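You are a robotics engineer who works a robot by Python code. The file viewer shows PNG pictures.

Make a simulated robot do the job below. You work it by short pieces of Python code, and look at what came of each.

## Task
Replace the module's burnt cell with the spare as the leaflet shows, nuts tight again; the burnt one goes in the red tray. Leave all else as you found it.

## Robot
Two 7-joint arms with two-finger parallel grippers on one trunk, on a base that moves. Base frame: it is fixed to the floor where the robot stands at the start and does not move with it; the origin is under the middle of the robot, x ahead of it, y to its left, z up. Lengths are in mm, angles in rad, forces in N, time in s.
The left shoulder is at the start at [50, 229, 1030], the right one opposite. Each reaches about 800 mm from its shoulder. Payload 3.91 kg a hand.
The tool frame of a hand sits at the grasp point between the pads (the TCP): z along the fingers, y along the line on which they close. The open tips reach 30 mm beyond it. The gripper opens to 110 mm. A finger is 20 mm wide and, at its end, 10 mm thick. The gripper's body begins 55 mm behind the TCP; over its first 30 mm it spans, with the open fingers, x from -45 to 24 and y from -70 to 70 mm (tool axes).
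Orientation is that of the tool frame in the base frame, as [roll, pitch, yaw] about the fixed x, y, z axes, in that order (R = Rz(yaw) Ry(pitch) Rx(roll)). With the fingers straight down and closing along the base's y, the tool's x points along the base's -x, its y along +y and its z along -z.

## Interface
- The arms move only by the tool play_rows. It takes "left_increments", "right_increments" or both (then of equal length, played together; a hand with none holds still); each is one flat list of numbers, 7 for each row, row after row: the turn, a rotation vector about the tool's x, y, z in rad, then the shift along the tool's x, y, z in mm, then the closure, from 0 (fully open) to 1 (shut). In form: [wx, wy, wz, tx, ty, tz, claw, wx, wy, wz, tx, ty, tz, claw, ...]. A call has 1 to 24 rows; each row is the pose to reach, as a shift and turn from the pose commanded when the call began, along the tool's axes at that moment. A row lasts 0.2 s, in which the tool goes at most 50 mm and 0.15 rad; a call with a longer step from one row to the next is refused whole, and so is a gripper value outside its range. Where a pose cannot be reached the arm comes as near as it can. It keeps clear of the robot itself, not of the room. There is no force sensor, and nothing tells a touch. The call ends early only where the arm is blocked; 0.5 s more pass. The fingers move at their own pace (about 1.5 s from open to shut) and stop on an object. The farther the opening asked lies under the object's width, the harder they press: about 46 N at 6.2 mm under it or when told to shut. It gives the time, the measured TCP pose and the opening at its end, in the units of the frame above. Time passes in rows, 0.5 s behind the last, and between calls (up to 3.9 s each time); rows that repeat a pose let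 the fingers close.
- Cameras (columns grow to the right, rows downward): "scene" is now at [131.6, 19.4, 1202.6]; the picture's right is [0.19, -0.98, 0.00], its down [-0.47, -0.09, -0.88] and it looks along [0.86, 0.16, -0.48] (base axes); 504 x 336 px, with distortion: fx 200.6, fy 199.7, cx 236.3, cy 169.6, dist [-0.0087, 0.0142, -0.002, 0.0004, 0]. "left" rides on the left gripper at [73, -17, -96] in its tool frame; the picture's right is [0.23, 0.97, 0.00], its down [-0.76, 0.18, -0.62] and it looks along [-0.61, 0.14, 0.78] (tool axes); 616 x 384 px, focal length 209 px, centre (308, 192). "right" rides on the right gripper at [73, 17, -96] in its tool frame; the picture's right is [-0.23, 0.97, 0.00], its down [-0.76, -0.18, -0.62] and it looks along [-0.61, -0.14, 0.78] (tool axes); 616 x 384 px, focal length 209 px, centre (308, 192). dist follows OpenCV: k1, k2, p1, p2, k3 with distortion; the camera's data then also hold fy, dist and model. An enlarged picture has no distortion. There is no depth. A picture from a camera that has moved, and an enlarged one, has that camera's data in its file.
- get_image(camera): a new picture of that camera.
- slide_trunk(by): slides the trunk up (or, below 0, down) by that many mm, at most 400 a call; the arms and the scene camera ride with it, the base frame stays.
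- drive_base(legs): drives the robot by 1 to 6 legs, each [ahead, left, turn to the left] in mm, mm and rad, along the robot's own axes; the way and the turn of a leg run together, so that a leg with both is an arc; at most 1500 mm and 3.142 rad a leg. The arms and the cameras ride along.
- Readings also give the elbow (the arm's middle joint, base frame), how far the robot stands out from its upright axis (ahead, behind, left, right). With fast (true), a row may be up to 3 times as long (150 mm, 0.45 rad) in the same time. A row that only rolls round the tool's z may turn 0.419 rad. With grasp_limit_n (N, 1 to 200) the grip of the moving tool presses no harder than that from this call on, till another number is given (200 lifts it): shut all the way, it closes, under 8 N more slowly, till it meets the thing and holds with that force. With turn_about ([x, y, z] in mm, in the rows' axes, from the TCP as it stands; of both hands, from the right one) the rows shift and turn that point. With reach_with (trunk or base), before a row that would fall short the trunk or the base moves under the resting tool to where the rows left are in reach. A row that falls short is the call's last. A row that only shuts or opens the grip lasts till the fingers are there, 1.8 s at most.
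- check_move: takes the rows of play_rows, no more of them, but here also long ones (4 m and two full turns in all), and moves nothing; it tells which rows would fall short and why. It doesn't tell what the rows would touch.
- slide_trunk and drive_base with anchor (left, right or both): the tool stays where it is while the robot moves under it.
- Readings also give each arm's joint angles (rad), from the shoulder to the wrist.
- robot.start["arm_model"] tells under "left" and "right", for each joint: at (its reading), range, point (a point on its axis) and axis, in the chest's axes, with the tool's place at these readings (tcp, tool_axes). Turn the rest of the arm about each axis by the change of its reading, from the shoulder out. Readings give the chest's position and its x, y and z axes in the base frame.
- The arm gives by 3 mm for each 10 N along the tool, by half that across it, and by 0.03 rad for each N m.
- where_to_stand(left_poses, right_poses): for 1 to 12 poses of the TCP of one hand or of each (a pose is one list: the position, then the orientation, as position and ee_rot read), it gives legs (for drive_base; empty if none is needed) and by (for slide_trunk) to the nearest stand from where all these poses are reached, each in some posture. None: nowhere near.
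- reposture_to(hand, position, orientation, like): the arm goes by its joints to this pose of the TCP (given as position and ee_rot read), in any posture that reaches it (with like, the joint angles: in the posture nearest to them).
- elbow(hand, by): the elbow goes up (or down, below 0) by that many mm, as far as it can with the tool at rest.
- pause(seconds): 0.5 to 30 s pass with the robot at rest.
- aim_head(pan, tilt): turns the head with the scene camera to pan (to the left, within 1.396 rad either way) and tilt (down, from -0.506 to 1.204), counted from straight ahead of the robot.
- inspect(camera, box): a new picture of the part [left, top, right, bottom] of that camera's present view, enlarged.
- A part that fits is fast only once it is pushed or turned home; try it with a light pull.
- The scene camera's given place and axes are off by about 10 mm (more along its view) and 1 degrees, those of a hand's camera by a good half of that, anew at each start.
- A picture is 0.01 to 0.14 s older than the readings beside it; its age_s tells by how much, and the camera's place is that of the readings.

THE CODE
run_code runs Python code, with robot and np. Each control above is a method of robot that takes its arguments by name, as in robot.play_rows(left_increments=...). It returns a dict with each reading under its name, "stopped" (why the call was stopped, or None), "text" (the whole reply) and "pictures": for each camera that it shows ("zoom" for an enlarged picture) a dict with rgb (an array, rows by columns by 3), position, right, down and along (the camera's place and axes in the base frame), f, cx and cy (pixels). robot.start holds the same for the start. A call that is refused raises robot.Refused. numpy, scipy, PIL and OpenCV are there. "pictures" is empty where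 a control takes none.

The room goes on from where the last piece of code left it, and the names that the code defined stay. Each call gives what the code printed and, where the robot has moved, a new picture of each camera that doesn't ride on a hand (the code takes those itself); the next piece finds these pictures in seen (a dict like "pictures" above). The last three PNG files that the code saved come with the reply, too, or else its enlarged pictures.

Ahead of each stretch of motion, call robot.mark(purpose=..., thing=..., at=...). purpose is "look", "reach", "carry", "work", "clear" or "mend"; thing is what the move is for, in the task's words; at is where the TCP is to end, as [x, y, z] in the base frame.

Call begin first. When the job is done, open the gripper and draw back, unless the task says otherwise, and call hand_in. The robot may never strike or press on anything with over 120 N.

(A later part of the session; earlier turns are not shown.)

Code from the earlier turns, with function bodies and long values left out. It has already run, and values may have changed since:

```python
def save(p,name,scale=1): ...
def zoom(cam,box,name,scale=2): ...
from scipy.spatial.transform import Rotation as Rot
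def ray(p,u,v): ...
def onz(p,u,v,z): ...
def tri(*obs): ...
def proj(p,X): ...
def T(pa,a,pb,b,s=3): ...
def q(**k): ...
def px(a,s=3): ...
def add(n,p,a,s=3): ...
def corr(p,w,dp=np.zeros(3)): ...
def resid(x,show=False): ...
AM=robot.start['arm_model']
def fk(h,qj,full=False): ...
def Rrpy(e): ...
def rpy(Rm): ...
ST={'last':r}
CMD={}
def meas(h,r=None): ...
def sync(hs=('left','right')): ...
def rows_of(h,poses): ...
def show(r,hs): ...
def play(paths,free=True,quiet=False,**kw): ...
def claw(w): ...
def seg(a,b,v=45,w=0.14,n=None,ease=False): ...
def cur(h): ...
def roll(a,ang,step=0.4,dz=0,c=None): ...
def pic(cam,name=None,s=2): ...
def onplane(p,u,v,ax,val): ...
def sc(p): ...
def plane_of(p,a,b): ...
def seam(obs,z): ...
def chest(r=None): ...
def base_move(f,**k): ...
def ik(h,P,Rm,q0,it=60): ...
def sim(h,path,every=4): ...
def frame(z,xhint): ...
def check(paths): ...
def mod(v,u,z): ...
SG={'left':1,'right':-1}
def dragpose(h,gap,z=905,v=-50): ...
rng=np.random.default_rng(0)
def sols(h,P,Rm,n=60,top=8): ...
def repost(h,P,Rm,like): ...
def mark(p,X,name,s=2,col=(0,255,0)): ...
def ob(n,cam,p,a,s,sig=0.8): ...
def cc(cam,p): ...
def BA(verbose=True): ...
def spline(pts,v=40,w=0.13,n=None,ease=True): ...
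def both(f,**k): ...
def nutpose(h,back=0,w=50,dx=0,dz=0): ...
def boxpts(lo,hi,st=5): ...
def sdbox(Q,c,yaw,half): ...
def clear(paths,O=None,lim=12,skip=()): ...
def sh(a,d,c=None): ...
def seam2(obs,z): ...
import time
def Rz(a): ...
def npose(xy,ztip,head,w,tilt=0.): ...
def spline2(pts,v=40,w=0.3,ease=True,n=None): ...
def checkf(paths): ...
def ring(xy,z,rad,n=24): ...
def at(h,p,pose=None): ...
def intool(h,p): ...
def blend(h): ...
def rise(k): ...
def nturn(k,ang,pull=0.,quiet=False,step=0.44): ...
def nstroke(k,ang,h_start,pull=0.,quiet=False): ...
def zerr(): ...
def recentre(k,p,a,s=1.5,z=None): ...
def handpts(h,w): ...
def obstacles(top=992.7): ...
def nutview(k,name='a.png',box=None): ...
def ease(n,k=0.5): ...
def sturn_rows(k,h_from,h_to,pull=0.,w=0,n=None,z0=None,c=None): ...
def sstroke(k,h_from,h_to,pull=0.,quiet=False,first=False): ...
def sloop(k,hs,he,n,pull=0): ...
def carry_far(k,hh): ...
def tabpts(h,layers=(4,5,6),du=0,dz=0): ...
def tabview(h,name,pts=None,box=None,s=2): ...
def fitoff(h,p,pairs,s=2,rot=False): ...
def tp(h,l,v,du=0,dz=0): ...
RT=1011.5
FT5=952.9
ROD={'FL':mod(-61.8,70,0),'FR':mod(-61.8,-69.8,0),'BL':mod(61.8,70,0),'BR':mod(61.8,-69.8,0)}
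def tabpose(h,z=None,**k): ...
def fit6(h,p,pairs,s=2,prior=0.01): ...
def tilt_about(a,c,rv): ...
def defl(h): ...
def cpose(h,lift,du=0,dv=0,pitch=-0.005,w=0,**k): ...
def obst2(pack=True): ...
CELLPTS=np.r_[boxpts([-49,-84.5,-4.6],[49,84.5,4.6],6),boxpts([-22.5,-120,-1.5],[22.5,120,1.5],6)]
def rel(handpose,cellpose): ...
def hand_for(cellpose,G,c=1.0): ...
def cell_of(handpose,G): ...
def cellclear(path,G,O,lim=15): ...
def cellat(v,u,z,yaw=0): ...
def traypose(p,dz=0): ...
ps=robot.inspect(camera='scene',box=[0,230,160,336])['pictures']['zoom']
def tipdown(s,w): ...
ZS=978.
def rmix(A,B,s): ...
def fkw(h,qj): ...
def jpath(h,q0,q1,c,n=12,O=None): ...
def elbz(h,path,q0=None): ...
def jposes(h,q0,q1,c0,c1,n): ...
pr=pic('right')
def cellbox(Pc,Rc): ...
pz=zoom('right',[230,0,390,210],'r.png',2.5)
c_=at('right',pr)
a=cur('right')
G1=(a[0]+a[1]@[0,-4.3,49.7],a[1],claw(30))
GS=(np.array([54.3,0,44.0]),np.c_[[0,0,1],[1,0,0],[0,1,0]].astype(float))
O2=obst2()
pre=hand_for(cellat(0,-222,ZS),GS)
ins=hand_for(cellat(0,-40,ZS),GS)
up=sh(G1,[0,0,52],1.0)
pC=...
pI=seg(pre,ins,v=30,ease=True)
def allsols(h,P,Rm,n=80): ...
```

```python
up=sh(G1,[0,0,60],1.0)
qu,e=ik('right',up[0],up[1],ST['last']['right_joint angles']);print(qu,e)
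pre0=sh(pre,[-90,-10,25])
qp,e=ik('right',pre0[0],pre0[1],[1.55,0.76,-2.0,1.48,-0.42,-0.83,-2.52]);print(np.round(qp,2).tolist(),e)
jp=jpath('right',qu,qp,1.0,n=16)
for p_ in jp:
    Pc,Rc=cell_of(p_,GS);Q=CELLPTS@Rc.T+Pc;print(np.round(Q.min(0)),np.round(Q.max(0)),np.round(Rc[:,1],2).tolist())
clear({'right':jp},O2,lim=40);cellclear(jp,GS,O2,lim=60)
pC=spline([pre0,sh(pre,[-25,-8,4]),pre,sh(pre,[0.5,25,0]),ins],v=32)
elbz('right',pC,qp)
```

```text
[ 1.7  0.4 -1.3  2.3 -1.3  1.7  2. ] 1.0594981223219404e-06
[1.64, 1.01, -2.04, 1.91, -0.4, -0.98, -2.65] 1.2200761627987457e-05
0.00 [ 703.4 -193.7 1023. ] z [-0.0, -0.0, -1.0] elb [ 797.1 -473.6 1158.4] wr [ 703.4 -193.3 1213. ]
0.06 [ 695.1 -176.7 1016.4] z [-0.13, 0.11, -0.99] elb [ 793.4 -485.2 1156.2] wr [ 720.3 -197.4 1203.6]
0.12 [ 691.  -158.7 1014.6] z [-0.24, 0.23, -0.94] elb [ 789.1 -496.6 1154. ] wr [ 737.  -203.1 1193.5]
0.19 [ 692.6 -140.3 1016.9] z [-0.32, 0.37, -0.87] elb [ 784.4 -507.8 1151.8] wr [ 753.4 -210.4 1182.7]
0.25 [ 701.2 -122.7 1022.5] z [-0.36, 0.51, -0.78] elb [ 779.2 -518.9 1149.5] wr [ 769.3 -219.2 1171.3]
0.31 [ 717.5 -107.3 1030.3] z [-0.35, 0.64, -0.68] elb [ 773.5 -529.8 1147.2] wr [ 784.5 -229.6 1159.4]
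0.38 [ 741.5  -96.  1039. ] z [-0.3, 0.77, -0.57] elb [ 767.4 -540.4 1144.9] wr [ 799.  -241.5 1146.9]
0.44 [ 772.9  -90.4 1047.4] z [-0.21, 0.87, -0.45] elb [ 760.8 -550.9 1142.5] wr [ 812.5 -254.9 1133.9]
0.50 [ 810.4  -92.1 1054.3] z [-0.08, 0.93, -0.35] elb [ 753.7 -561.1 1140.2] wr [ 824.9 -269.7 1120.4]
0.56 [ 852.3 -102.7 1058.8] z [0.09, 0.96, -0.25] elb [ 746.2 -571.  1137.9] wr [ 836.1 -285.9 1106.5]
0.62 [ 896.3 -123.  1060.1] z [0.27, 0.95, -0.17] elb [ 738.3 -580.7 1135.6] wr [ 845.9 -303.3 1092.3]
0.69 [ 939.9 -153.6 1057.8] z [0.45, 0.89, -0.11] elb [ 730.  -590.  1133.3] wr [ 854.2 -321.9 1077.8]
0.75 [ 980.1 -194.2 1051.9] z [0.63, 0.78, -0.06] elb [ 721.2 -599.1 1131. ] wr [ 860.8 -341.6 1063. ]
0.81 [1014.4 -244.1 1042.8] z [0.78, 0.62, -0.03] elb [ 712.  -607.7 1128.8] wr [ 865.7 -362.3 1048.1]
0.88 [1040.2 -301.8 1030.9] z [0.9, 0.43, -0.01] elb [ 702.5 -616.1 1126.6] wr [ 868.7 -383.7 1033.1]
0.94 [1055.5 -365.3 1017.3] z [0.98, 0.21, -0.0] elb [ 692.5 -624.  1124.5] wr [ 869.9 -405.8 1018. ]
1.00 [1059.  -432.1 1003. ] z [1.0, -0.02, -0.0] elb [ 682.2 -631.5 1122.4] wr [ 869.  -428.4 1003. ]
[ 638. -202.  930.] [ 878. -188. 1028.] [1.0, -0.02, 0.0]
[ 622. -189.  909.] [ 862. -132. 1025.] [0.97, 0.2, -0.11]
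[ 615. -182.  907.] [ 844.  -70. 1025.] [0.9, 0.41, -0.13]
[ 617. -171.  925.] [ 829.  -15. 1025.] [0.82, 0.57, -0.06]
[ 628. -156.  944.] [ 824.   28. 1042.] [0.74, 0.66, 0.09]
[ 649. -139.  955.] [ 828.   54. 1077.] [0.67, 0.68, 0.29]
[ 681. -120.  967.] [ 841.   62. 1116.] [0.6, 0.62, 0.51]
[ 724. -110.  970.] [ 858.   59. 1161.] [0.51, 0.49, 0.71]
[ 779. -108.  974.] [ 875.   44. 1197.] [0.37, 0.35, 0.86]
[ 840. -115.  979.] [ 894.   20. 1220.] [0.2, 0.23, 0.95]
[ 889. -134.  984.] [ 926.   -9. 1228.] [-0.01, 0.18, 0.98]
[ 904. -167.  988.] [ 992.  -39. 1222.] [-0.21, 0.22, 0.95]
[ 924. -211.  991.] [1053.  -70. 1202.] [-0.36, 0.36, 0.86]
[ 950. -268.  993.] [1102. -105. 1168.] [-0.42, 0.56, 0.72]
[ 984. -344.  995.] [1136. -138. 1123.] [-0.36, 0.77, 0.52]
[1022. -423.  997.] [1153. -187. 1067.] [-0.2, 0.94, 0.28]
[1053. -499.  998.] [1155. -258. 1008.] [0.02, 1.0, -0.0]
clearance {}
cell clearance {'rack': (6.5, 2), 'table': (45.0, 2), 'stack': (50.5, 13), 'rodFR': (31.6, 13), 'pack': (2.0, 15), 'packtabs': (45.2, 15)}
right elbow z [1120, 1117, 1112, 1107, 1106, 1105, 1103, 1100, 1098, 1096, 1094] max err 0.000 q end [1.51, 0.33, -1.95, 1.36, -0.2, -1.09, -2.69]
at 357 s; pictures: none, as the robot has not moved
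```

```python
def zdir(hd,pt): hd,pt=np.radians([hd,pt]);return np.array([np.cos(hd)*np.cos(pt),np.sin(hd)*np.cos(pt),np.sin(pt)])
def orient(hd,pt,lift):
    """tool z by heading/pitch; tool x is 'left of z, level' turned up by lift (deg)"""
    z_=zdir(hd,pt);x_=zdir(hd+90,0);return Rot.from_rotvec(z_*np.radians(lift)).as_matrix()@frame(z_,x_)
def simq(h,path,q0):
    qj=np.array(q0);out=[]
    for P,Rm,_ in path:
        qj,e=ik(h,P,Rm,qj);out.append(np.r_[qj,fkw(h,qj)[2][3][2],e])
    return np.array(out)
print(orient(0,-90,90).round(2),orient(0,0,0).round(2))
up=sh(G1,[0,0,50],1.0);g_=sh(G1,[0,0,0],1.0)
qg,e=ik('right',G1[0],G1[1],ST['last']['right_joint angles'])
for H1 in (40,50,60):
    pC=spline([g_,sh(g_,[0,0,25]),up,(np.array([830,-230,1010.]),orient(H1,-55,80),1.0),(np.array([960,-330,985.]),orient(H1-5,-20,30),1.0),(np.array([1060,-415,985.]),orient(20,-2,4),1.0),pre],v=42,w=0.135)
    Q=simq('right',pC,qg);print(H1,len(pC));print(np.round(Q[::3],2).tolist());print(Q[-1].round(2).tolist());cellclear(pC[4:],GS,O2,lim=60)
```

```text
[[ 1.  0.  0.]
 [ 0. -1.  0.]
 [ 0.  0. -1.]] [[0. 0. 1.]
 [1. 0. 0.]
 [0. 1. 0.]]
40 29
[[1.6, 0.38, -1.4, 2.34, -1.42, 1.69, 1.98, 1131.55, 0.0], [1.67, 0.38, -1.31, 2.35, -1.36, 1.73, 1.91, 1153.54, 0.0], [1.65, 0.46, -1.3, 2.41, -1.55, 1.71, 1.6, 1147.46, 0.0], [1.57, 0.67, -1.31, 2.43, -1.79, 1.56, 1.09, 1125.62, 0.0], [1.48, 0.88, -1.33, 2.41, -2.02, 1.29, 0.58, 1104.4, 0.0], [1.36, 1.08, -1.4, 2.38, -2.37, 0.95, 0.21, 1088.18, 0.0], [1.25, 1.21, -1.46, 2.18, -2.63, 0.44, -0.09, 1081.99, 0.0], [0.66, 1.1, -0.82, 1.97, -2.83, 0.35, -0.44, 1007.48, 0.0], [0.47, 0.71, -0.41, 1.74, -2.82, 0.38, -1.02, 913.68, 0.0], [0.51, 0.07, 0.07, 1.54, -2.86, 0.5, -1.78, 859.01, 0.0]]
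[0.56, -0.1, 0.23, 1.48, -2.86, 0.49, -2.03, 868.81, 0.0]
cell clearance {'table': (51.7, 4), 'rack': (13.2, 4), 'stack': (24.0, 24), 'pack': (24.1, 21), 'rodFR': (17.8, 21), 'packtabs': (30.8, 21), 'lowtabs': (43.5, 24), 'rodBR': (45.2, 24)}
50 31
[[1.6, 0.38, -1.4, 2.34, -1.42, 1.69, 1.98, 1131.47, 0.0], [1.67, 0.38, -1.31, 2.34, -1.35, 1.72, 1.91, 1152.45, 0.0], [1.64, 0.45, -1.29, 2.41, -1.51, 1.7, 1.61, 1145.67, 0.0], [1.57, 0.63, -1.27, 2.43, -1.71, 1.58, 1.12, 1124.94, 0.0], [1.45, 0.85, -1.25, 2.38, -1.82, 1.31, 0.5, 1099.92, 0.0], [1.33, 1.04, -1.28, 2.36, -2.07, 1.0, 0.07, 1084.06, 0.0], [1.22, 1.2, -1.34, 2.2, -2.15, 0.5, -0.44, 1078.85, 0.0], [1.06, 1.22, -1.26, 2.02, -2.43, 0.24, -0.55, 1063.75, 0.0], [0.59, 1.02, -0.7, 1.86, -2.84, 0.26, -0.62, 983.63, 0.0], [0.46, 0.51, -0.28, 1.68, -2.85, 0.45, -1.22, 883.6, 0.0], [0.56, -0.09, 0.22, 1.48, -2.86, 0.49, -2.02, 868.44, 0.0]]
[0.56, -0.09, 0.22, 1.48, -2.86, 0.49, -2.02, 868.44, 0.0]
cell clearance {'table': (51.7, 4), 'rack': (13.2, 4), 'stack': (24.0, 26), 'pack': (24.3, 23), 'rodFR': (17.9, 23), 'lowtabs': (43.5, 26), 'packtabs': (31.1, 23), 'rodBR': (45.2, 26)}
60 33
[[1.6, 0.38, -1.4, 2.34, -1.42, 1.69, 1.98, 1131.5, 0.0], [1.66, 0.38, -1.3, 2.34, -1.35, 1.72, 1.9, 1151.6, 0.0], [1.64, 0.45, -1.28, 2.4, -1.48, 1.7, 1.62, 1143.88, 0.0], [1.56, 0.6, -1.25, 2.43, -1.65, 1.6, 1.14, 1123.81, 0.0], [1.45, 0.81, -1.21, 2.38, -1.73, 1.38, 0.52, 1098.61, 0.0], [1.32, 0.98, -1.19, 2.32, -1.82, 1.09, -0.04, 1080.33, 0.0], [1.16, 1.16, -1.2, 2.19, -1.81, 0.65, -0.68, 1070.25, 0.0], [1.01, 1.19, -1.14, 1.96, -1.28, 0.37, -1.64, 1056.53, 0.0], [0.82, 1.17, -0.99, 1.92, -2.29, 0.19, -0.91, 1035.52, 0.0], [0.5, 0.87, -0.55, 1.79, -2.85, 0.29, -0.82, 946.73, 0.0], [0.47, 0.29, -0.11, 1.62, -2.86, 0.49, -1.49, 862.97, 0.0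]]
[0.56, -0.09, 0.22, 1.48, -2.86, 0.49, -2.02, 868.4, 0.0]
cell clearance {'table': (51.7, 5), 'rack': (13.2, 5), 'stack': (24.0, 28), 'rodFR': (18.0, 25), 'pack': (24.4, 25), 'lowtabs': (43.5, 28), 'packtabs': (31.2, 25), 'rodBR': (45.2, 28)}
at 357 s; pictures: none, as the robot has not moved
```

```python
def trial(ws,show_=True):
    pC=spline([g_,sh(g_,[0,0,25]),up]+ws+[pre],v=44,w=0.138)
    Q=simq('right',pC,qg)
    print(len(pC),'elbow min',Q[:,7].min().round(),'err',Q[:,8].max().round(3),'q5',np.round(Q[::2,4],1).tolist(),'q6',np.round(Q[::2,5],1).tolist(),'end',Q[-1].round(2).tolist())
    return pC,Q
for H2,P2,P3,z2 in [(55,0,6,985),(55,5,10,985),(62,0,8,980),(50,8,12,985),(62,8,14,985)]:
    print(H2,P2,P3)
    pC,Q=trial([(np.array([830,-230,1010.]),orient(H2+5,-50,70),1.0),(np.array([985,-320,z2]),orient(H2,P2,15),1.0),(np.array([1060,-405,985.]),orient(25,P3,0),1.0)])
```

```text
55 0 6
36 elbow min 1063.0 err 0.0 q5 [-1.4, -1.3, -1.4, -1.5, -1.6, -1.7, -1.8, -1.8, -1.9, -2.0, -2.1, -1.9, -2.1, -1.8, -1.4, -1.0, -0.7, -0.5] q6 [1.7, 1.7, 1.7, 1.7, 1.7, 1.6, 1.4, 1.2, 1.0, 0.7, 0.4, -0.1, -0.5, -0.4, -0.4, -0.5, -0.6, -0.7] end [1.36, 0.8, -1.71, 1.48, -0.45, -0.77, -2.71, 1068.27, 0.0]
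55 5 10
37 elbow min 976.0 err 0.0 q5 [-1.4, -1.3, -1.4, -1.5, -1.6, -1.7, -1.8, -1.8, -1.9, -2.1, -2.2, -2.2, -2.4, -2.2, -1.8, -1.4, -0.8, -0.6, -0.5] q6 [1.7, 1.7, 1.7, 1.7, 1.7, 1.6, 1.4, 1.2, 1.0, 0.8, 0.4, -0.0, -0.4, -0.4, -0.3, -0.3, -0.4, -0.6, -0.7] end [1.08, 0.78, -1.29, 1.48, -0.46, -0.68, -2.98, 1014.64, 0.0]
62 0 8
38 elbow min 933.0 err 0.0 q5 [-1.4, -1.3, -1.4, -1.5, -1.6, -1.7, -1.7, -1.7, -1.7, -1.8, -1.8, -1.2, -0.8, -0.8, -0.9, -0.9, -0.8, -0.6, -0.5] q6 [1.7, 1.7, 1.7, 1.7, 1.7, 1.6, 1.5, 1.3, 1.1, 0.9, 0.5, 0.3, 0.5, 0.5, 0.2, 0.1, -0.3, -0.5, -0.6] end [1.09, 0.78, -1.3, 1.48, -0.46, -0.68, -2.97, 1016.53, 0.0]
50 8 12
36 elbow min 860.0 err 0.0 q5 [-1.4, -1.3, -1.4, -1.5, -1.6, -1.7, -1.8, -1.8, -2.0, -2.3, -2.7, -2.8, -2.8, -2.9, -2.9, -2.9, -2.9, -2.9] q6 [1.7, 1.7, 1.7, 1.7, 1.7, 1.6, 1.4, 1.2, 1.0, 0.7, 0.4, 0.0, -0.3, -0.2, -0.1, 0.1, 0.3, 0.4] end [0.56, -0.09, 0.22, 1.48, -2.86, 0.49, -2.01, 868.38, 0.0]
62 8 14
40 elbow min 874.0 err 0.0 q5 [-1.4, -1.3, -1.4, -1.5, -1.6, -1.7, -1.7, -1.7, -1.7, -1.8, -1.9, -1.5, -0.9, -0.7, -0.8, -0.9, -1.1, -1.0, -0.7, -0.5] q6 [1.7, 1.7, 1.7, 1.7, 1.7, 1.6, 1.5, 1.3, 1.1, 0.9, 0.6, 0.2, 0.4, 0.7, 0.5, 0.3, 0.2, -0.2, -0.5, -0.6] end [1.09, 0.79, -1.3, 1.48, -0.46, -0.68, -2.97, 1016.79, 0.0]
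at 357 s; pictures: none, as the robot has not moved
```

```python
r_=robot.check_move(right_increments=rows_of('right',[G1]));print({k:v for k,v in r_.items() if k!='pictures'})
for A_,B_ in [((np.array([840,-240,1010.]),orient(55,-48,66),1.0),(np.array([1030,-425,995.]),orient(10,0,0),1.0)),
              ((np.array([800,-215,1015.]),orient(55,-62,72),1.0),(np.array([1030,-430,995.]),orient(5,0,0),1.0))]:
    pA=spline([g_,sh(g_,[0,0,25]),up,A_],v=44,w=0.138);qa=simq('right',pA,qg)[-1,:7]
    qb,e=ik('right',B_[0],B_[1],[1.64,1.01,-2.04,1.91,-0.4,-0.98,-2.65]);print(len(pA),qa.round(2).tolist(),qb.round(2).tolist(),e)
    jp=jposes('right',qa,qb,1,1,10)
    for p_ in jp:
        Pc,Rc=cell_of(p_,GS);Q=CELLPTS@Rc.T+Pc;print(np.round(p_[0]),np.round(p_[1][:,2],2).tolist(),np.round(Q.min(0)),np.round(Q.max(0)),np.round(Rc[:,1],2).tolist())
    clear({'right':jp},O2,lim=50);cellclear(jp,GS,O2,lim=70)
```

```text
{'stopped': None, 'text': 'every row is in reach', 'every row is in reach': ''}
16 [2.57, 0.68, -2.56, 2.37, -1.67, 0.26, 0.25] [1.62, 1.13, -2.06, 1.97, -0.62, -0.78, -2.54] 1.9388872166626893e-07
[ 844. -220. 1015.] [0.34, 0.67, -0.66] [ 824. -253.  926.] [ 883.  -49. 1120.] [-0.1, 0.72, 0.68]
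[ 854. -206. 1025.] [0.33, 0.77, -0.55] [ 814. -231.  939.] [ 896.  -44. 1141.] [-0.25, 0.63, 0.73]
[ 870. -200. 1036.] [0.36, 0.83, -0.43] [ 811. -221.  957.] [ 920.  -46. 1158.] [-0.38, 0.54, 0.75]
[ 892. -203. 1046.] [0.42, 0.86, -0.3] [ 814. -223.  978.] [ 953.  -55. 1166.] [-0.49, 0.49, 0.72]
[ 918. -216. 1053.] [0.51, 0.84, -0.18] [ 827. -236.  997.] [ 991.  -69. 1164.] [-0.58, 0.49, 0.65]
[ 947. -240. 1055.] [0.61, 0.79, -0.08] [ 851. -262. 1012.] [1030.  -90. 1152.] [-0.62, 0.55, 0.56]
[ 975. -273. 1051.] [0.73, 0.68, -0.01] [ 885. -302. 1019.] [1064. -113. 1130.] [-0.61, 0.66, 0.45]
[1001. -317. 1039.] [0.84, 0.54, 0.03] [ 923. -357. 1017.] [1095. -142. 1098.] [-0.52, 0.79, 0.32]
[1020. -368. 1020.] [0.93, 0.37, 0.03] [ 964. -420. 1008.] [1117. -184. 1054.] [-0.37, 0.91, 0.17]
[1030. -425.  995.] [0.98, 0.17, 0.0] [1001. -486.  990.] [1127. -242. 1000.] [-0.17, 0.98, -0.0]
clearance {}
cell clearance {'table': (63.6, 0), 'rack': (53.4, 0), 'pack': (51.4, 9), 'rodFR': (62.7, 9), 'stack': (54.4, 9)}
14 [1.47, 0.75, -1.2, 2.37, -1.7, 1.44, 0.32] [1.63, 1.11, -2.06, 1.99, -0.53, -0.89, -2.6] 8.614560259068747e-05
[ 790. -192. 1008.] [0.13, 0.53, -0.84] [ 784. -236.  914.] [ 809.  -10. 1087.] [0.02, 0.84, 0.54]
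[ 788. -173. 1010.] [0.04, 0.67, -0.74] [ 760. -207.  917.] [ 802.    0. 1109.] [-0.15, 0.73, 0.66]
[ 797. -159. 1018.] [0.01, 0.8, -0.6] [ 746. -182.  928.] [ 818.   -4. 1139.] [-0.28, 0.58, 0.76]
[ 819. -154. 1029.] [0.06, 0.89, -0.45] [ 750. -172.  946.] [ 851.  -11. 1161.] [-0.4, 0.43, 0.81]
[ 854. -161. 1039.] [0.18, 0.94, -0.29] [ 768. -176.  967.] [ 900.  -26. 1171.] [-0.51, 0.34, 0.79]
[ 897. -182. 1045.] [0.36, 0.92, -0.16] [ 799. -199.  986.] [ 962.  -46. 1166.] [-0.6, 0.36, 0.71]
[ 943. -221. 1043.] [0.57, 0.82, -0.06] [ 843. -241.  999.] [1024.  -75. 1146.] [-0.64, 0.49, 0.59]
[ 986. -277. 1033.] [0.77, 0.64, -0.01] [ 901. -309. 1003.] [1076. -113. 1110.] [-0.57, 0.69, 0.43]
[1017. -348. 1016.] [0.92, 0.39, 0.01] [ 959. -399.  999.] [1114. -166. 1060.] [-0.38, 0.89, 0.24]
[1030. -430.  995.] [1.0, 0.09, -0.0] [1013. -494.  990.] [1125. -251. 1000.] [-0.09, 1.0, -0.0]
clearance {}
cell clearance {'table': (51.1, 0), 'rack': (12.6, 0), 'rodFR': (59.1, 9), 'pack': (48.2, 7), 'stack': (56.9, 9)}
at 357 s; pictures: scene
```

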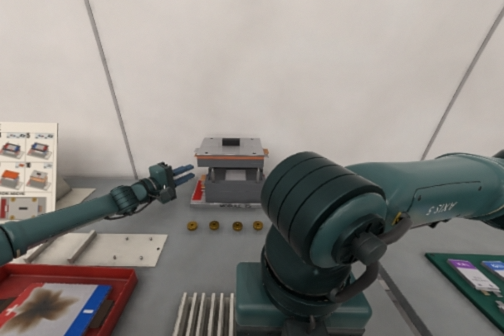

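```python
A_=(np.array([850,-225,1015.]),orient(52,-48,58),1.0);B_=(np.array([1020,-430,995.]),orient(6,0,0),1.0)
pA=spline([g_,sh(g_,[0,0,25]),sh(up,[3,0,4]),A_],v=40,w=0.13);Q=simq('right',pA,qg);print(Q.round(2).tolist());qa=Q[-1,:7]
qb,e=ik('right',B_[0],B_[1],[1.64,1.01,-2.04,1.91,-0.4,-0.98,-2.65]);print(len(pA),qa.round(2).tolist(),qb.round(2).tolist(),e)
jp=jposes('right',qa,qb,1,1,10)
for p_ in jp:
    Pc,Rc=cell_of(p_,GS);Q=CELLPTS@Rc.T+Pc;print(np.round(p_[0]),np.round(p_[1][:,2],2).tolist(),np.round(Q.min(0)),np.round(Q.max(0)),np.round(Rc[:,1],2).tolist())
clear({'right':jp},O2,lim=50);cellclear(jp,GS,O2,lim=70);
for p_ in pA:
    Pc,Rc=cell_of(p_,GS);Q=CELLPTS@Rc.T+Pc;print(np.round(p_[0]-g_[0]),Q[:,2].min().round(),np.degrees(Rot.from_matrix(p_[1]@g_[1].T).magnitude()).round(1),end=';')
```

```text
[[1.6, 0.38, -1.39, 2.34, -1.42, 1.69, 1.98, 1131.93, 0.0], [1.65, 0.37, -1.33, 2.32, -1.33, 1.72, 1.98, 1147.28, 0.0], [1.67, 0.37, -1.31, 2.3, -1.32, 1.73, 1.94, 1154.36, 0.0], [1.67, 0.38, -1.3, 2.32, -1.36, 1.74, 1.85, 1154.68, 0.0], [1.67, 0.39, -1.3, 2.35, -1.41, 1.74, 1.75, 1154.28, 0.0], [1.67, 0.41, -1.3, 2.37, -1.47, 1.74, 1.64, 1152.86, 0.0], [1.66, 0.44, -1.29, 2.4, -1.54, 1.72, 1.51, 1150.19, 0.0], [1.65, 0.48, -1.29, 2.42, -1.61, 1.7, 1.36, 1146.1, 0.0], [1.63, 0.53, -1.29, 2.44, -1.68, 1.66, 1.2, 1140.6, 0.0], [1.6, 0.59, -1.29, 2.46, -1.75, 1.61, 1.04, 1133.92, 0.0], [1.58, 0.65, -1.29, 2.46, -1.81, 1.54, 0.86, 1126.58, 0.0], [1.55, 0.72, -1.29, 2.46, -1.85, 1.46, 0.69, 1119.27, 0.0], [1.52, 0.78, -1.29, 2.44, -1.88, 1.38, 0.51, 1112.68, 0.0], [1.49, 0.83, -1.28, 2.42, -1.9, 1.3, 0.35, 1107.26, 0.0], [1.47, 0.87, -1.28, 2.39, -1.89, 1.22, 0.21, 1103.12, 0.0], [1.45, 0.9, -1.28, 2.37, -1.88, 1.16, 0.09, 1100.16, 0.0], [1.44, 0.91, -1.28, 2.34, -1.87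, 1.12, -0.0, 1098.2, 0.0]]
17 [1.44, 0.91, -1.28, 2.34, -1.87, 1.12, -0.0] [1.63, 1.14, -2.07, 2.03, -0.56, -0.88, -2.6] 6.599773637024268e-08
[ 840. -206. 1010.] [0.3, 0.66, -0.69] [ 805. -242.  923.] [ 879.  -31. 1104.] [-0.21, 0.75, 0.62]
[ 837. -192. 1013.] [0.23, 0.77, -0.6] [ 778. -218.  928.] [ 877.  -30. 1119.] [-0.36, 0.64, 0.68]
[ 843. -185. 1021.] [0.21, 0.85, -0.48] [ 763. -205.  942.] [ 890.  -33. 1136.] [-0.48, 0.51, 0.71]
[ 859. -185. 1031.] [0.25, 0.91, -0.34] [ 764. -203.  961.] [ 915.  -42. 1147.] [-0.57, 0.42, 0.7]
[ 885. -196. 1039.] [0.35, 0.91, -0.21] [ 779. -213.  981.] [ 952.  -56. 1150.] [-0.64, 0.4, 0.66]
[ 917. -219. 1044.] [0.49, 0.87, -0.1] [ 808. -237.  998.] [ 996.  -74. 1143.] [-0.68, 0.45, 0.58]
[ 952. -254. 1042.] [0.65, 0.76, -0.02] [ 850. -277. 1008.] [1040. -101. 1125.] [-0.66, 0.58, 0.47]
[ 985. -302. 1032.] [0.81, 0.59, 0.02] [ 902. -340. 1009.] [1077. -131. 1096.] [-0.56, 0.75, 0.35]
[1009. -362. 1016.] [0.93, 0.37, 0.02] [ 953. -414. 1003.] [1106. -178. 1053.] [-0.36, 0.91, 0.19]
[1020. -430.  995.] [0.99, 0.1, 0.0] [1000. -493.  990.] [1116. -250. 1000.] [-0.1, 0.99, -0.0]
clearance {}
cell clearance {'table': (60.4, 0), 'rack': (50.6, 0), 'pack': (59.9, 9), 'stack': (60.2, 9)}
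[ 0.  0. 16.] 886.0 0.0;[ 1.  0. 42.] 912.0 0.0;[ 5. -0. 54.] 923.0 2.3;[ 9. -0. 54.] 922.0 8.3;[15. -1. 54.] 921.0 15.0;[23. -2. 54.] 920.0 22.2;[31. -3. 54.] 919.0 29.8;[41. -5. 54.] 919.0 37.6;[53. -8. 54.] 919.0 45.5;[ 65. -10.  54.] 920.0 53.4;[ 78. -14.  53.] 920.0 60.9;[ 91. -17.  53.] 921.0 68.2;[105. -20.  53.] 923.0 74.8;[118. -24.  53.] 924.0 80.8;[129. -27.  52.] 925.0 86.0;[139. -29.  52.] 926.0 90.2;[147. -31.  52.] 927.0 93.3;
at 357 s; pictures: none, as the robot has not moved
```

```python
a=cur('right')
robot.mark(purpose='reach',thing='spare cell',at=[float(v) for v in G1[0]])
r=play({'right':spline([a,(a[0]+a[1]@[0,-3.8,18],a[1],claw(32)),sh(G1,[0,0,0],claw(26))],v=16)+[g_]},free=False)
pg=pic('right','g.png',2)
if 4<r['right_opening']<10.5:
    robot.mark(purpose='carry',thing='spare cell',at=[float(v) for v in ins[0]])
    r=play({'right':seg(g_,sh(g_,[0,0,54]),n=5,ease=True)},free=False)
    pr=pic('right');mark(intool('right',pr) if 0 else at('right',pr),cellbox(*cell_of(cur('right'),GS)),'r.png',2)
    pic('scene','s.png',2)
```

```text
right t 359.0 pos [ 703.5 -195.3  963.8] err [ 0.1 -1.6  0.8] rerr [-4. -2.  2.] open 10.9 q [1.57, 0.38, -1.44, 2.35, -1.48, 1.67, 1.98]
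at 359 s; pictures: scene, g.png
```

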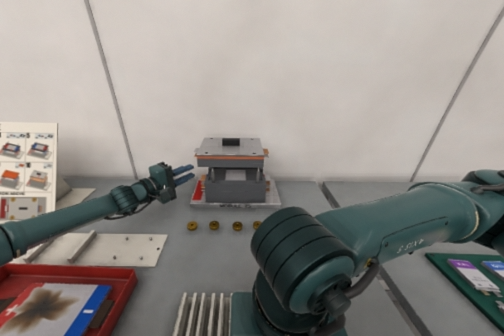

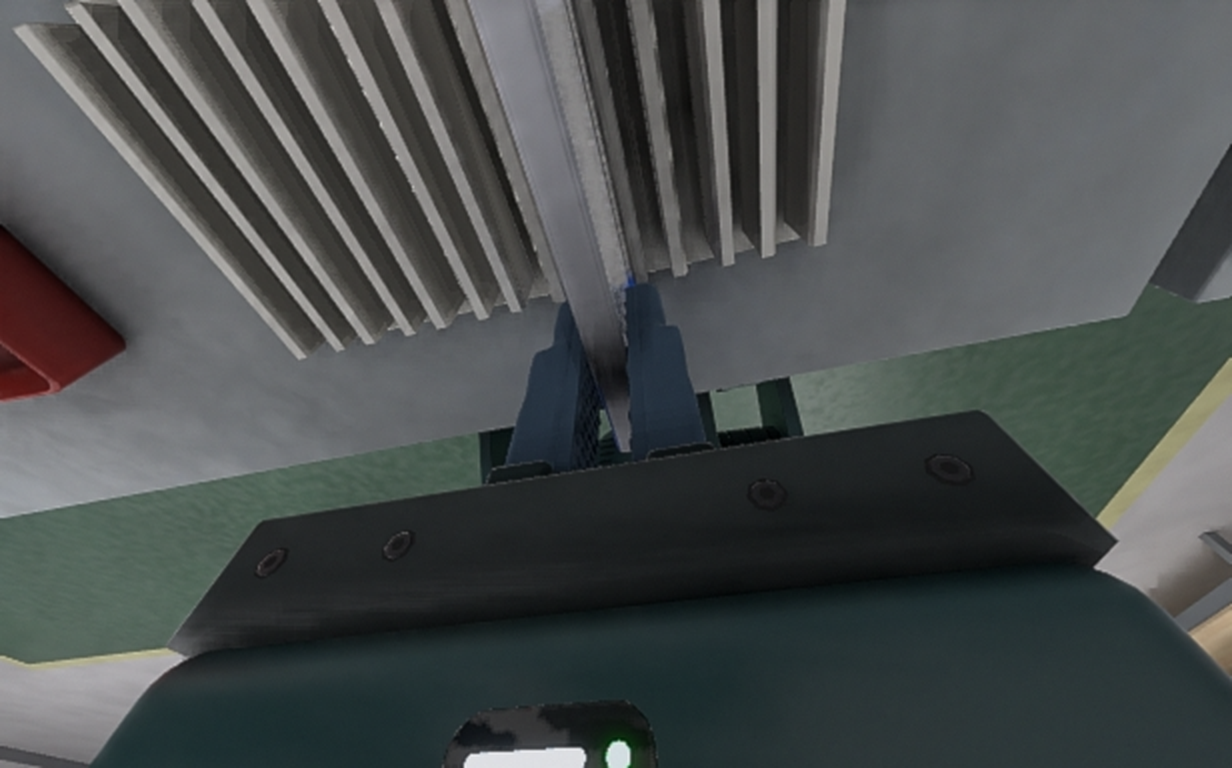

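```python
robot.mark(purpose='carry',thing='spare cell',at=[float(v) for v in ins[0]])
r=play({'right':seg(g_,sh(g_,[0,0,54]),n=5,ease=True)},free=False)
pr=pic('right');mark(at('right',pr),cellbox(*cell_of(cur('right'),GS)),'r.png',2)
pic('scene','s.png',2)
```

```text
right t 360.4 pos [ 704.7 -195.  1017.9] err [ 1.3 -1.3  0.9] rerr [0. 5. 1.] open 10.7 q [1.67, 0.37, -1.3, 2.3, -1.29, 1.73, 1.97]
at 360 s; pictures: scene, r.png, s.png
```

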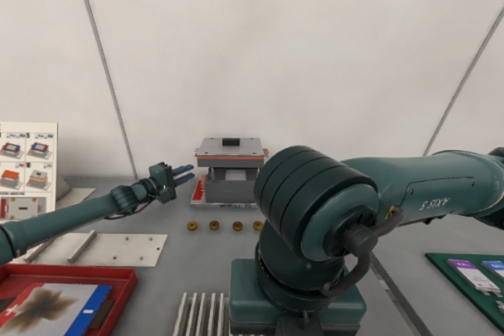

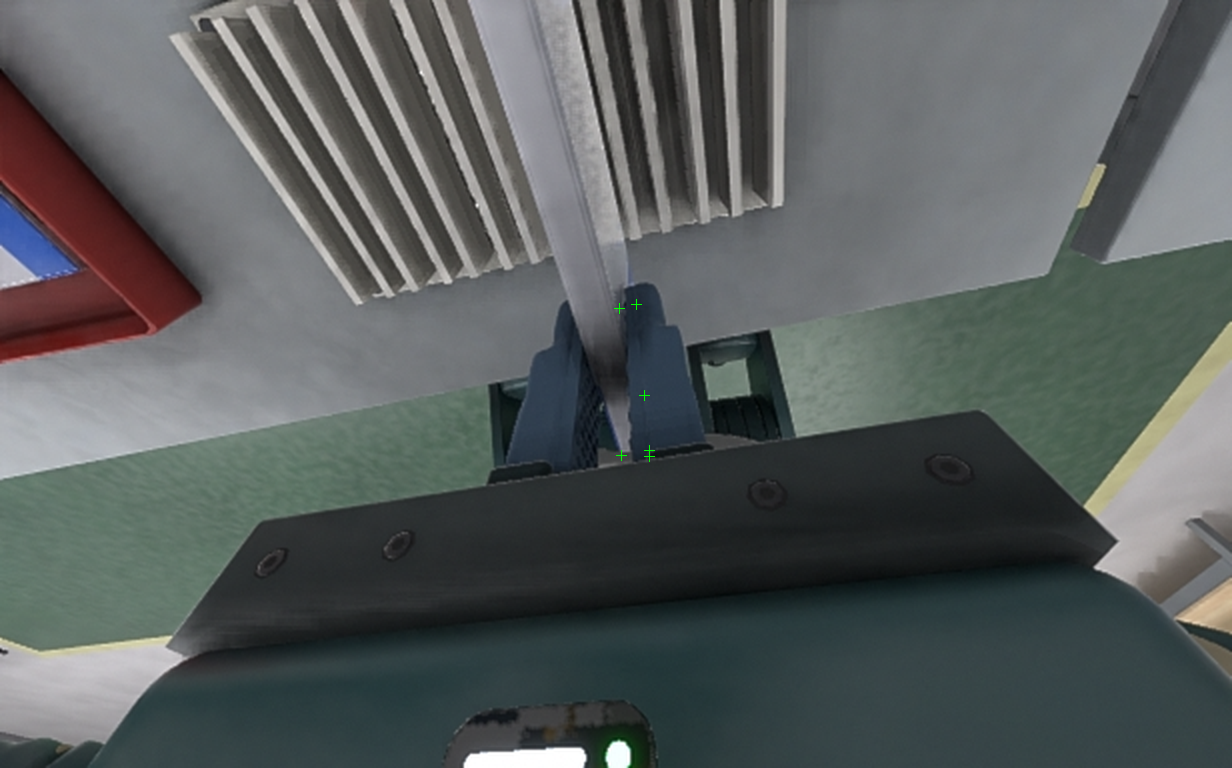

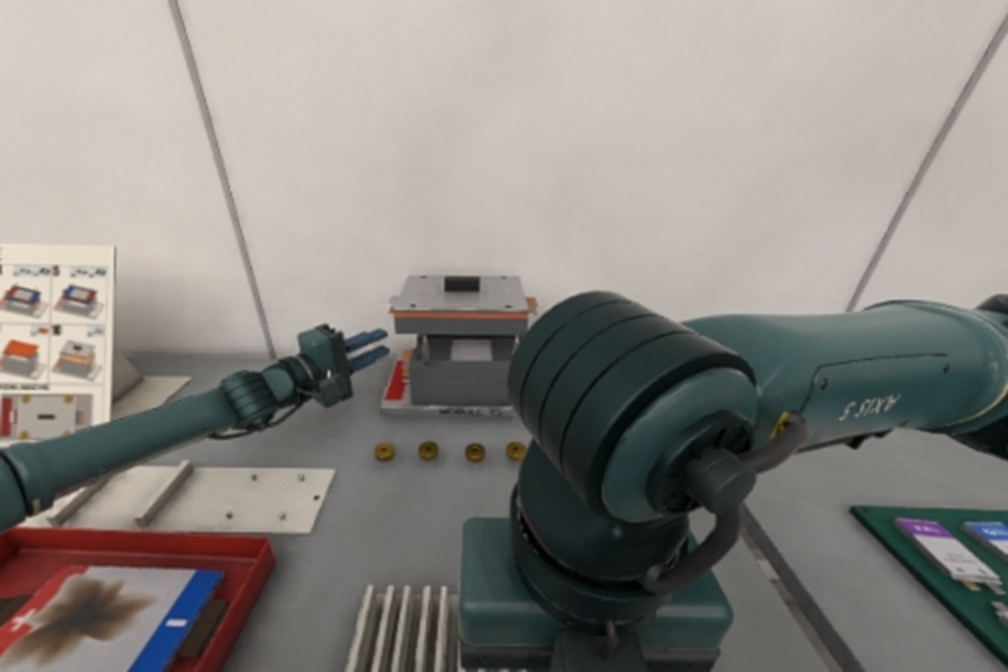

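```python
a=cur('right')
pA=spline([a,A_],v=40,w=0.135);elbz('right',pA);cellclear(pA,GS,O2,lim=40)
r=play({'right':pA},free=False);print(r['right_elbow'])
qa=np.array(r['right_joint angles']);jp=jposes('right',qa,qb,1,1,12)
res=clear({'right':jp},O2,lim=50);cellclear(jp,GS,O2,lim=70)
pr=pic('right','r.png',1.5)
```

```text
right elbow z [1154, 1153, 1152, 1150, 1147, 1142, 1137, 1131, 1124, 1117, 1111, 1106, 1102, 1099, 1097] max err 0.000 q end [1.43, 0.91, -1.27, 2.34, -1.87, 1.13, -0.0]
cell clearance {'rack': (17.3, 6)}
right t 364.3 pos [ 850.8 -225.8 1015.3] err [ 0.8 -0.8  0.3] rerr [-1. -2.  2.] open 10.7 q [1.48, 0.92, -1.3, 2.34, -1.85, 1.11, -0.0]
[702.1, -612.5, 1101.5]
clearance {}
cell clearance {'table': (60.1, 0), 'rack': (49.7, 1), 'pack': (59.8, 10), 'stack': (57.5, 11)}
at 364 s; pictures: scene, r.png
```

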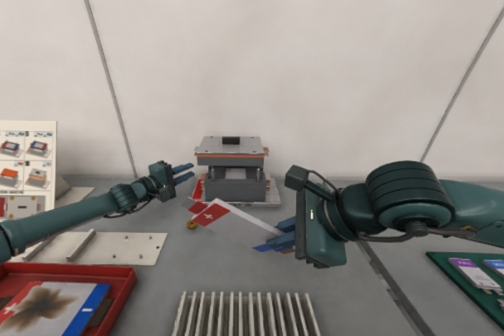

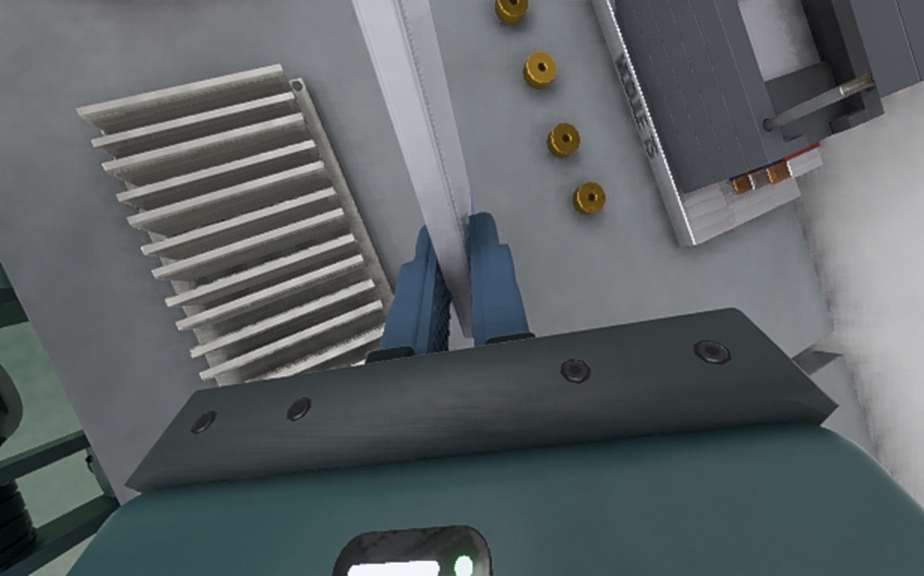

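```python
r=repost('right',B_[0],B_[1],qb);print(r['right_elbow'])
pr=pic('right','r.png',1.5)
ps=zoom('scene',[170,120,350,240],'s.png',2.5)
mark(cc('scene',ps),cellbox(*cell_of(cur('right'),GS)),'s.png',2.5)
```

```text
Traceback (most recent call last):
  File "code119", line 2, in <module>
    r=repost('right',B_[0],B_[1],qb);print(r['right_elbow'])
  File "code23", line 3, in repost
    r=robot.reposture_to(hand=h,position=[float(v) for v in P],orientation=[float(v) for v in rpy(Rm)],like=[float(v) for v in like]);ST['last']=r
Refused: it found no way there; nothing moved
at 364 s; pictures: scene
```

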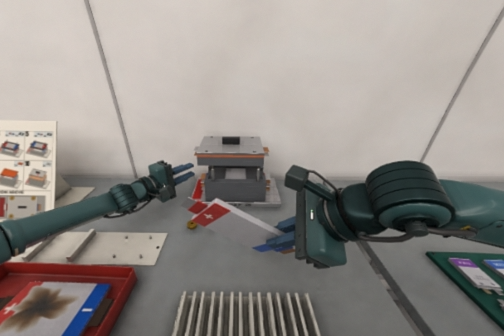

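```python
for Bc in [(np.array([985,-400,1030.]),orient(20,0,0),1.0),(np.array([960,-380,1050.]),orient(32,0,0),1.0)]:
    qb,e=ik('right',Bc[0],Bc[1],[1.64,1.1,-2.04,2.0,-0.6,-0.7,-2.5]);print(qb.round(2).tolist(),e,fkw('right',qb)[2][3])
    jp=jposes('right',qa,qb,1,1,12);clear({'right':jp},O2,lim=50);cellclear(jp,GS,O2,lim=90)
    pD=spline([Bc,(np.array([1090,-435,990.]),orient(4,0,0),1.0),pre],v=36);elbz('right',pD+pI,qb);cellclear(pD,GS,O2,lim=60)
```

```text
[1.73, 1.28, -2.06, 2.15, -0.63, -0.59, -2.58] 1.2485617498457308e-07 [ 606.9 -670.  1122.3]
clearance {}
cell clearance {'table': (60.9, 0), 'rack': (49.0, 1)}
right elbow z [1121, 1120, 1118, 1114, 1110, 1107, 1107, 1106, 1106, 1105, 1103, 1101, 1099, 1097, 1095, 1095] max err 0.000 q end [1.53, 0.33, -1.96, 1.37, -0.18, -1.09, -2.68]
cell clearance {'pack': (30.5, 2), 'stack': (24.0, 5), 'rodFR': (36.4, 4), 'packtabs': (32.2, 3), 'lowtabs': (43.5, 5), 'rodBR': (45.2, 5)}
[1.74, 1.36, -1.99, 2.17, -0.85, -0.34, -2.38] 3.364021463094419e-05 [ 582.7 -677.4 1120.3]
clearance {}
cell clearance {'table': (61.6, 0), 'rack': (55.9, 1)}
right elbow z [1120, 1120, 1120, 1119, 1116, 1111, 1108, 1108, 1108, 1107, 1106, 1104, 1102, 1100, 1098, 1097, 1096] max err 0.000 q end [1.54, 0.32, -1.97, 1.37, -0.17, -1.09, -2.68]
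cell clearance {'pack': (30.8, 3), 'stack': (24.0, 6), 'rodFR': (36.3, 5), 'packtabs': (31.7, 4), 'lowtabs': (43.5, 6), 'rodBR': (45.2, 6)}
at 364 s; pictures: none, as the robot has not moved
```

```python
Bc=(np.array([985,-400,1030.]),orient(20,0,0),1.0)
qb,e=ik('right',Bc[0],Bc[1],[1.64,1.1,-2.04,2.0,-0.6,-0.7,-2.5])
try:
    r=repost('right',Bc[0],Bc[1],qb);print(r['right_elbow'])
    pr=pic('right','r.png',1.5)
except robot.Refused as ex: print('refused',ex)
```

```text
refused it found no way there; nothing moved
at 364 s; pictures: scene
```

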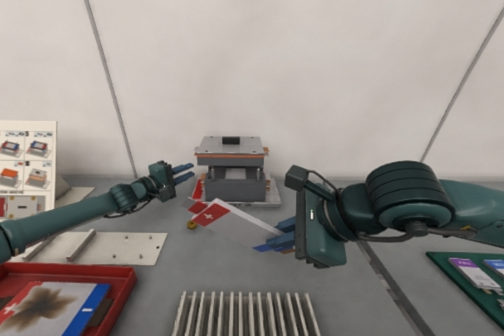

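```python
def rod(a,t):
    K=np.array([[0,-a[2],a[1]],[a[2],0,-a[0]],[-a[1],a[0],0]]);return np.eye(3)+np.sin(t)*K+(1-np.cos(t))*K@K
print({k:np.array(v).shape for k,v in AM['right'].items()})
```

```text
{'at': (7,), 'range': (7, 2), 'point': (7, 3), 'axis': (7, 3), 'slides': (7,), 'tcp': (3,), 'tool_axes': (3, 3)}
at 364 s; pictures: none, as the robot has not moved
```

```python
AMn={h:{k:np.array(v,float) for k,v in AM[h].items()} for h in SG}
def fkJ(h,qj):
    m=AMn[h];Rm=np.eye(3);t=np.zeros(3);ps=np.zeros((7,3));as_=np.zeros((7,3))
    for i in range(7):
        p=m['point'][i];a=m['axis'][i]/np.linalg.norm(m['axis'][i]);ps[i]=Rm@p+t;as_[i]=Rm@a
        Ri=rod(a,qj[i]-m['at'][i]);t=Rm@(p-Ri@p)+t;Rm=Rm@Ri
    P=Rm@m['tcp']+t;return P,Rm@m['tool_axes'].T,np.r_[np.cross(as_,P-ps).T/300,as_.T],ps
def track(h,path,q0,sub=2,W=None,start=None):
    c,A=chest();rg=AMn[h]['range'];qj=np.array(q0,float);out=[];W=np.ones(7) if W is None else W
    prev=start or cur(h)
    for a in path:
        for P,Rm,_ in seg(prev,a,n=sub):
            Pl=A.T@(P-c);Rl=A.T@Rm
            for it in range(3):
                p_,R_,J,ps=fkJ(h,qj);E=Rl@R_.T;e=np.r_[(Pl-p_)/300,0.5*np.array([E[2,1]-E[1,2],E[0,2]-E[2,0],E[1,0]-E[0,1]])]
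                w=W.copy()
                for _ in range(3):
                    Jf=J*w;dq=w*(Jf.T@np.linalg.solve(Jf@Jf.T+1e-4*np.eye(6),e))
                    bad=((qj+dq<rg[:,0])|(qj+dq>rg[:,1]))&(w>0)
                    if not bad.any():break
                    w[bad]=0
                qj=np.clip(qj+dq*min(1,0.3/(abs(dq).max()+1e-9)),rg[:,0],rg[:,1])
        out.append(np.r_[qj,(A@ps[3]+c)[2],np.linalg.norm(e)]);prev=a
    return np.array(out)
def swivel(h,qj,d):
    qj=np.array(qj,float)
    for _ in range(10):
        J=fkJ(h,qj)[2];n=np.linalg.svd(J)[2][-1];n*=np.sign(n[0]*(1 if h=='right' else 1));qj+=n*d/10
    return qj
a=cur('right');qa=np.array(ST['last']['right_joint angles'])
starts=[swivel('right',qa,d) for d in(-0.12,0,0.12)];print([fkw('right',s_)[2][3][2].round() for s_ in starts])
def mk(x):
    return spline([a,(np.array(x[0:3]),orient(*x[3:6]),1.0),(np.array(x[6:9]),orient(*x[9:12]),1.0),pre],v=40,w=0.13)
def ev(x,verbose=False):
    p=mk(x);cost=len(p)*1.0
    for s_ in starts:
        Q=track('right',p,s_,sub=1)
        cost+=max(0,1060-Q[:,7].min())*0.15+300*Q[:,8].max()+30*(Q[-1,5]>0)+10*np.maximum(0,np.abs(np.diff(Q[:,:7],axis=0)).max()-0.3)
        if verbose: print(Q[:,7].round().tolist(),Q[:,4].round(1).tolist(),Q[:,5].round(1).tolist(),Q[-1].round(2).tolist())
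    return cost
x0=np.array([970,-310,1000,55,-5,20,1060,-405,990,25,4,0.])
t0=time.time();print(ev(x0,True),time.time()-t0)
```

```text
[np.float64(1086.0), np.float64(1100.0), np.float64(1114.0)]
[1083.0, 1079.0, 1075.0, 1071.0, 1067.0, 1064.0, 1064.0, 1071.0, 1079.0, 1000.0, 1004.0, 1005.0, 1005.0, 1008.0, 1021.0, 1028.0, 1030.0, 1029.0, 1028.0, 1027.0] [-1.9, -1.9, -2.0, -2.0, -2.1, -2.1, -2.1, -1.8, -1.2, -0.9, -1.0, -1.1, -1.1, -1.1, -1.0, -0.8, -0.6, -0.5, -0.5, -0.4] [1.1, 1.1, 1.0, 0.9, 0.7, 0.6, 0.4, 0.2, 0.2, 0.3, 0.2, 0.1, -0.0, -0.2, -0.3, -0.4, -0.5, -0.6, -0.7, -0.7] [1.17, 0.8, -1.41, 1.48, -0.44, -0.7, -2.91, 1027.48, 0.0]
[1097.0, 1093.0, 1088.0, 1083.0, 1078.0, 1075.0, 1074.0, 1082.0, 1094.0, 1092.0, 1096.0, 1075.0, 1064.0, 1059.0, 1056.0, 1058.0, 1059.0, 1059.0, 1059.0, 1058.0] [-1.9, -1.9, -2.0, -2.0, -2.1, -2.1, -2.1, -1.9, -1.5, -1.9, -1.9, -1.7, -1.4, -1.3, -1.0, -0.8, -0.7, -0.6, -0.5, -0.4] [1.1, 1.0, 0.9, 0.8, 0.7, 0.5, 0.4, 0.2, 0.1, -0.1, -0.2, -0.2, -0.2, -0.3, -0.4, -0.5, -0.6, -0.7, -0.7, -0.8] [1.33, 0.8, -1.65, 1.48, -0.44, -0.75, -2.75, 1058.24, 0.0]
[1110.0, 1106.0, 1100.0, 1095.0, 1089.0, 1085.0, 1083.0, 1091.0, 1132.0, 1128.0, 1108.0, 1092.0, 1084.0, 1079.0, 1077.0, 1078.0, 1079.0, 1080.0, 1080.0, 1079.0] [-1.9, -1.9, -2.0, -2.0, -2.1, -2.1, -2.1, -2.0, -2.0, -2.0, -1.9, -1.6, -1.4, -1.3, -1.1, -0.8, -0.7, -0.6, -0.5, -0.4] [1.0, 1.0, 0.9, 0.8, 0.7, 0.5, 0.3, 0.1, -0.2, -0.3, -0.3, -0.3, -0.3, -0.4, -0.5, -0.6, -0.6, -0.7, -0.8, -0.8] [1.44, 0.79, -1.81, 1.48, -0.43, -0.79, -2.65, 1079.32, 0.0]
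95.0595350054266 0.1050865650177002
at 364 s; pictures: none, as the robot has not moved
```

```python
starts=[swivel('right',qa,d) for d in(-0.2,-0.07,0.07,0.2)]
def ev(x,verbose=False):
    p=mk(x);cost=len(p)*1.0
    for s_ in starts:
        Q=track('right',p,s_,sub=2)
        cost+=max(0,1070-Q[:,7].min())*0.08+300*Q[:,8].max()+30*(Q[-1,5]>0)+15*np.maximum(0,np.abs(np.diff(Q[:,:7],axis=0)).max()-0.25)
        if verbose: print(Q[:,7].round().tolist(),Q[:,4].round(1).tolist(),Q[:,5].round(1).tolist(),Q[-1].round(2).tolist())
    sub_=CELLPTS[::12]
    dm=99;dh=999
    for p_ in p:
        Pc,Rc=cell_of(p_,GS);Qc=sub_@Rc.T+Pc;dm=min(dm,sdbox(Qc,*O2['pack']).min(),sdbox(Qc,*O2['packtabs']).min(),sdbox(Qc,*O2['stack']).min(),sdbox(Qc,*O2['rodFR']).min());dh=min(dh,p_[0][2])
    return cost+max(0,24-dm)*2+max(0,970-dh)
best=x0.copy();bc=ev(best);sig=np.array([20,20,12,5,6,8,15,15,8,6,4,4.]);t0=time.time();it=0
while time.time()-t0<100:
    x=best+sig*rng.normal(size=12)*(rng.random(12)<0.4)*(1 if it%2 else 0.4);c_=ev(x);it+=1
    if c_<bc: best,bc=x,c_
print(it,bc,best.round(1));ev(best,True)
pD=mk(best);print(len(pD));cellclear(pD,GS,O2,lim=60);clear({'right':pD},O2,lim=40);checkf({'right':pD})
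```

```text
455 42.26505529339895 [ 977.5 -300.1  992.6   53.6  -16.7   26.5 1065.2 -472.3  994.2   20.6   -0.     5. ]
[1073.0, 1069.0, 1064.0, 1060.0, 1056.0, 1054.0, 1054.0, 1051.0, 1049.0, 1053.0, 1055.0, 1049.0, 1058.0, 1057.0, 1063.0, 1064.0, 1062.0, 1059.0, 1056.0] [-1.9, -1.9, -2.0, -2.0, -2.0, -2.0, -1.8, -1.5, -1.5, -1.5, -1.5, -1.5, -1.4, -1.2, -0.8, -0.6, -0.5, -0.5, -0.4] [1.1, 1.1, 1.0, 0.9, 0.8, 0.6, 0.5, 0.3, 0.3, 0.2, 0.1, 0.0, -0.1, -0.2, -0.4, -0.5, -0.6, -0.7, -0.7] [1.32, 0.8, -1.63, 1.48, -0.44, -0.75, -2.77, 1055.96, 0.0]
[1088.0, 1084.0, 1079.0, 1074.0, 1069.0, 1067.0, 1067.0, 1064.0, 1060.0, 1064.0, 1064.0, 1051.0, 1059.0, 1058.0, 1063.0, 1065.0, 1063.0, 1059.0, 1056.0] [-1.9, -1.9, -2.0, -2.0, -2.0, -2.0, -1.8, -1.5, -1.4, -1.5, -1.5, -1.4, -1.4, -1.2, -0.8, -0.6, -0.5, -0.5, -0.4] [1.1, 1.0, 1.0, 0.8, 0.7, 0.6, 0.4, 0.3, 0.2, 0.1, 0.1, 0.0, -0.1, -0.2, -0.4, -0.5, -0.6, -0.7, -0.8] [1.32, 0.8, -1.63, 1.48, -0.44, -0.75, -2.76, 1056.23, 0.0]
[1104.0, 1099.0, 1094.0, 1088.0, 1083.0, 1080.0, 1080.0, 1076.0, 1071.0, 1075.0, 1070.0, 1052.0, 1056.0, 1056.0, 1062.0, 1064.0, 1061.0, 1058.0, 1055.0] [-1.9, -1.9, -2.0, -2.0, -2.0, -2.0, -1.8, -1.4, -1.4, -1.5, -1.4, -1.4, -1.4, -1.2, -0.8, -0.6, -0.5, -0.5, -0.4] [1.0, 1.0, 0.9, 0.8, 0.7, 0.5, 0.4, 0.3, 0.2, 0.1, 0.0, 0.0, -0.1, -0.2, -0.4, -0.5, -0.6, -0.7, -0.7] [1.31, 0.8, -1.62, 1.48, -0.44, -0.75, -2.77, 1054.87, 0.0]
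[1119.0, 1113.0, 1107.0, 1101.0, 1096.0, 1092.0, 1092.0, 1087.0, 1080.0, 1084.0, 1073.0, 1052.0, 1053.0, 1054.0, 1061.0, 1062.0, 1060.0, 1057.0, 1053.0] [-1.9, -1.9, -2.0, -2.0, -2.0, -2.0, -1.8, -1.3, -1.3, -1.4, -1.3, -1.3, -1.3, -1.2, -0.8, -0.6, -0.5, -0.5, -0.4] [1.0, 0.9, 0.9, 0.8, 0.6, 0.5, 0.3, 0.2, 0.2, 0.1, 0.0, 0.0, -0.1, -0.2, -0.4, -0.5, -0.6, -0.7, -0.7] [1.31, 0.8, -1.61, 1.48, -0.44, -0.75, -2.78, 1053.42, 0.0]
19
cell clearance {'nuts': (59.9, 5), 'pack': (36.8, 18), 'stack': (24.0, 18), 'rodFR': (42.4, 17), 'packtabs': (30.6, 16), 'lowtabs': (43.5, 18), 'rodBR': (45.2, 18)}
clearance {}
every row is in reach
at 364 s; pictures: scene
```

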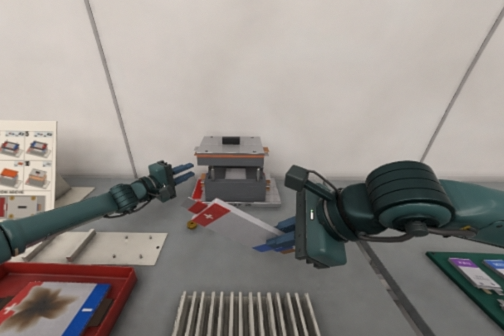

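```python
robot.mark(purpose='carry',thing='spare cell',at=[float(v) for v in ins[0]])
r=play({'right':pD[:14]},free=False);print(r['right_elbow'])
Q=track('right',pD[14:]+pI,r['right_joint angles']);print(Q[:,7].round(),Q[-1].round(2).tolist())
if Q[:,7].min()>1000 and Q[:,8].max()<0.003:
    r=play({'right':pD[14:]},free=True);print(r['right_elbow'])
pr=pic('right');mark(at('right',pr),np.r_[cellbox(*cell_of(cur('right'),GS)),tabpts('right',(3,4)),[[ROD[k][0],ROD[k][1],z_] for k in ROD for z_ in(FT5,RT)]],'r.png',2)
ps=robot.inspect(camera='scene',box=[170,120,350,240])['pictures']['zoom']
mark(cc('scene',ps),cellbox(*cell_of(cur('right'),GS)),'s.png',2.5)
```

```text
right t 368.6 pos [1066.4 -474.6  993.7] err [ 1.2 -2.3 -0.5] rerr [ 0.  0. -3.] open 10.7 q [0.98, 1.19, -1.21, 1.7, -1.18, -0.21, -2.1]
[617.1, -659.3, 1049.0]
[1057. 1058. 1055. 1051. 1048. 1047. 1046. 1044. 1041. 1039. 1036. 1034. 1032. 1031. 1030.] [1.27, 0.37, -1.57, 1.36, -0.35, -1.03, -2.96, 1030.29, 0.0]
right t 370.6 pos [1149.9 -424.   978.2] err [ 0.9 -1.9  0.2] rerr [ 2.  6. -6.] open 10.7 q [1.25, 0.8, -1.54, 1.48, -0.44, -0.73, -2.82]
[722.3, -589.6, 1047.2]
at 371 s; pictures: scene, r.png, s.png
```

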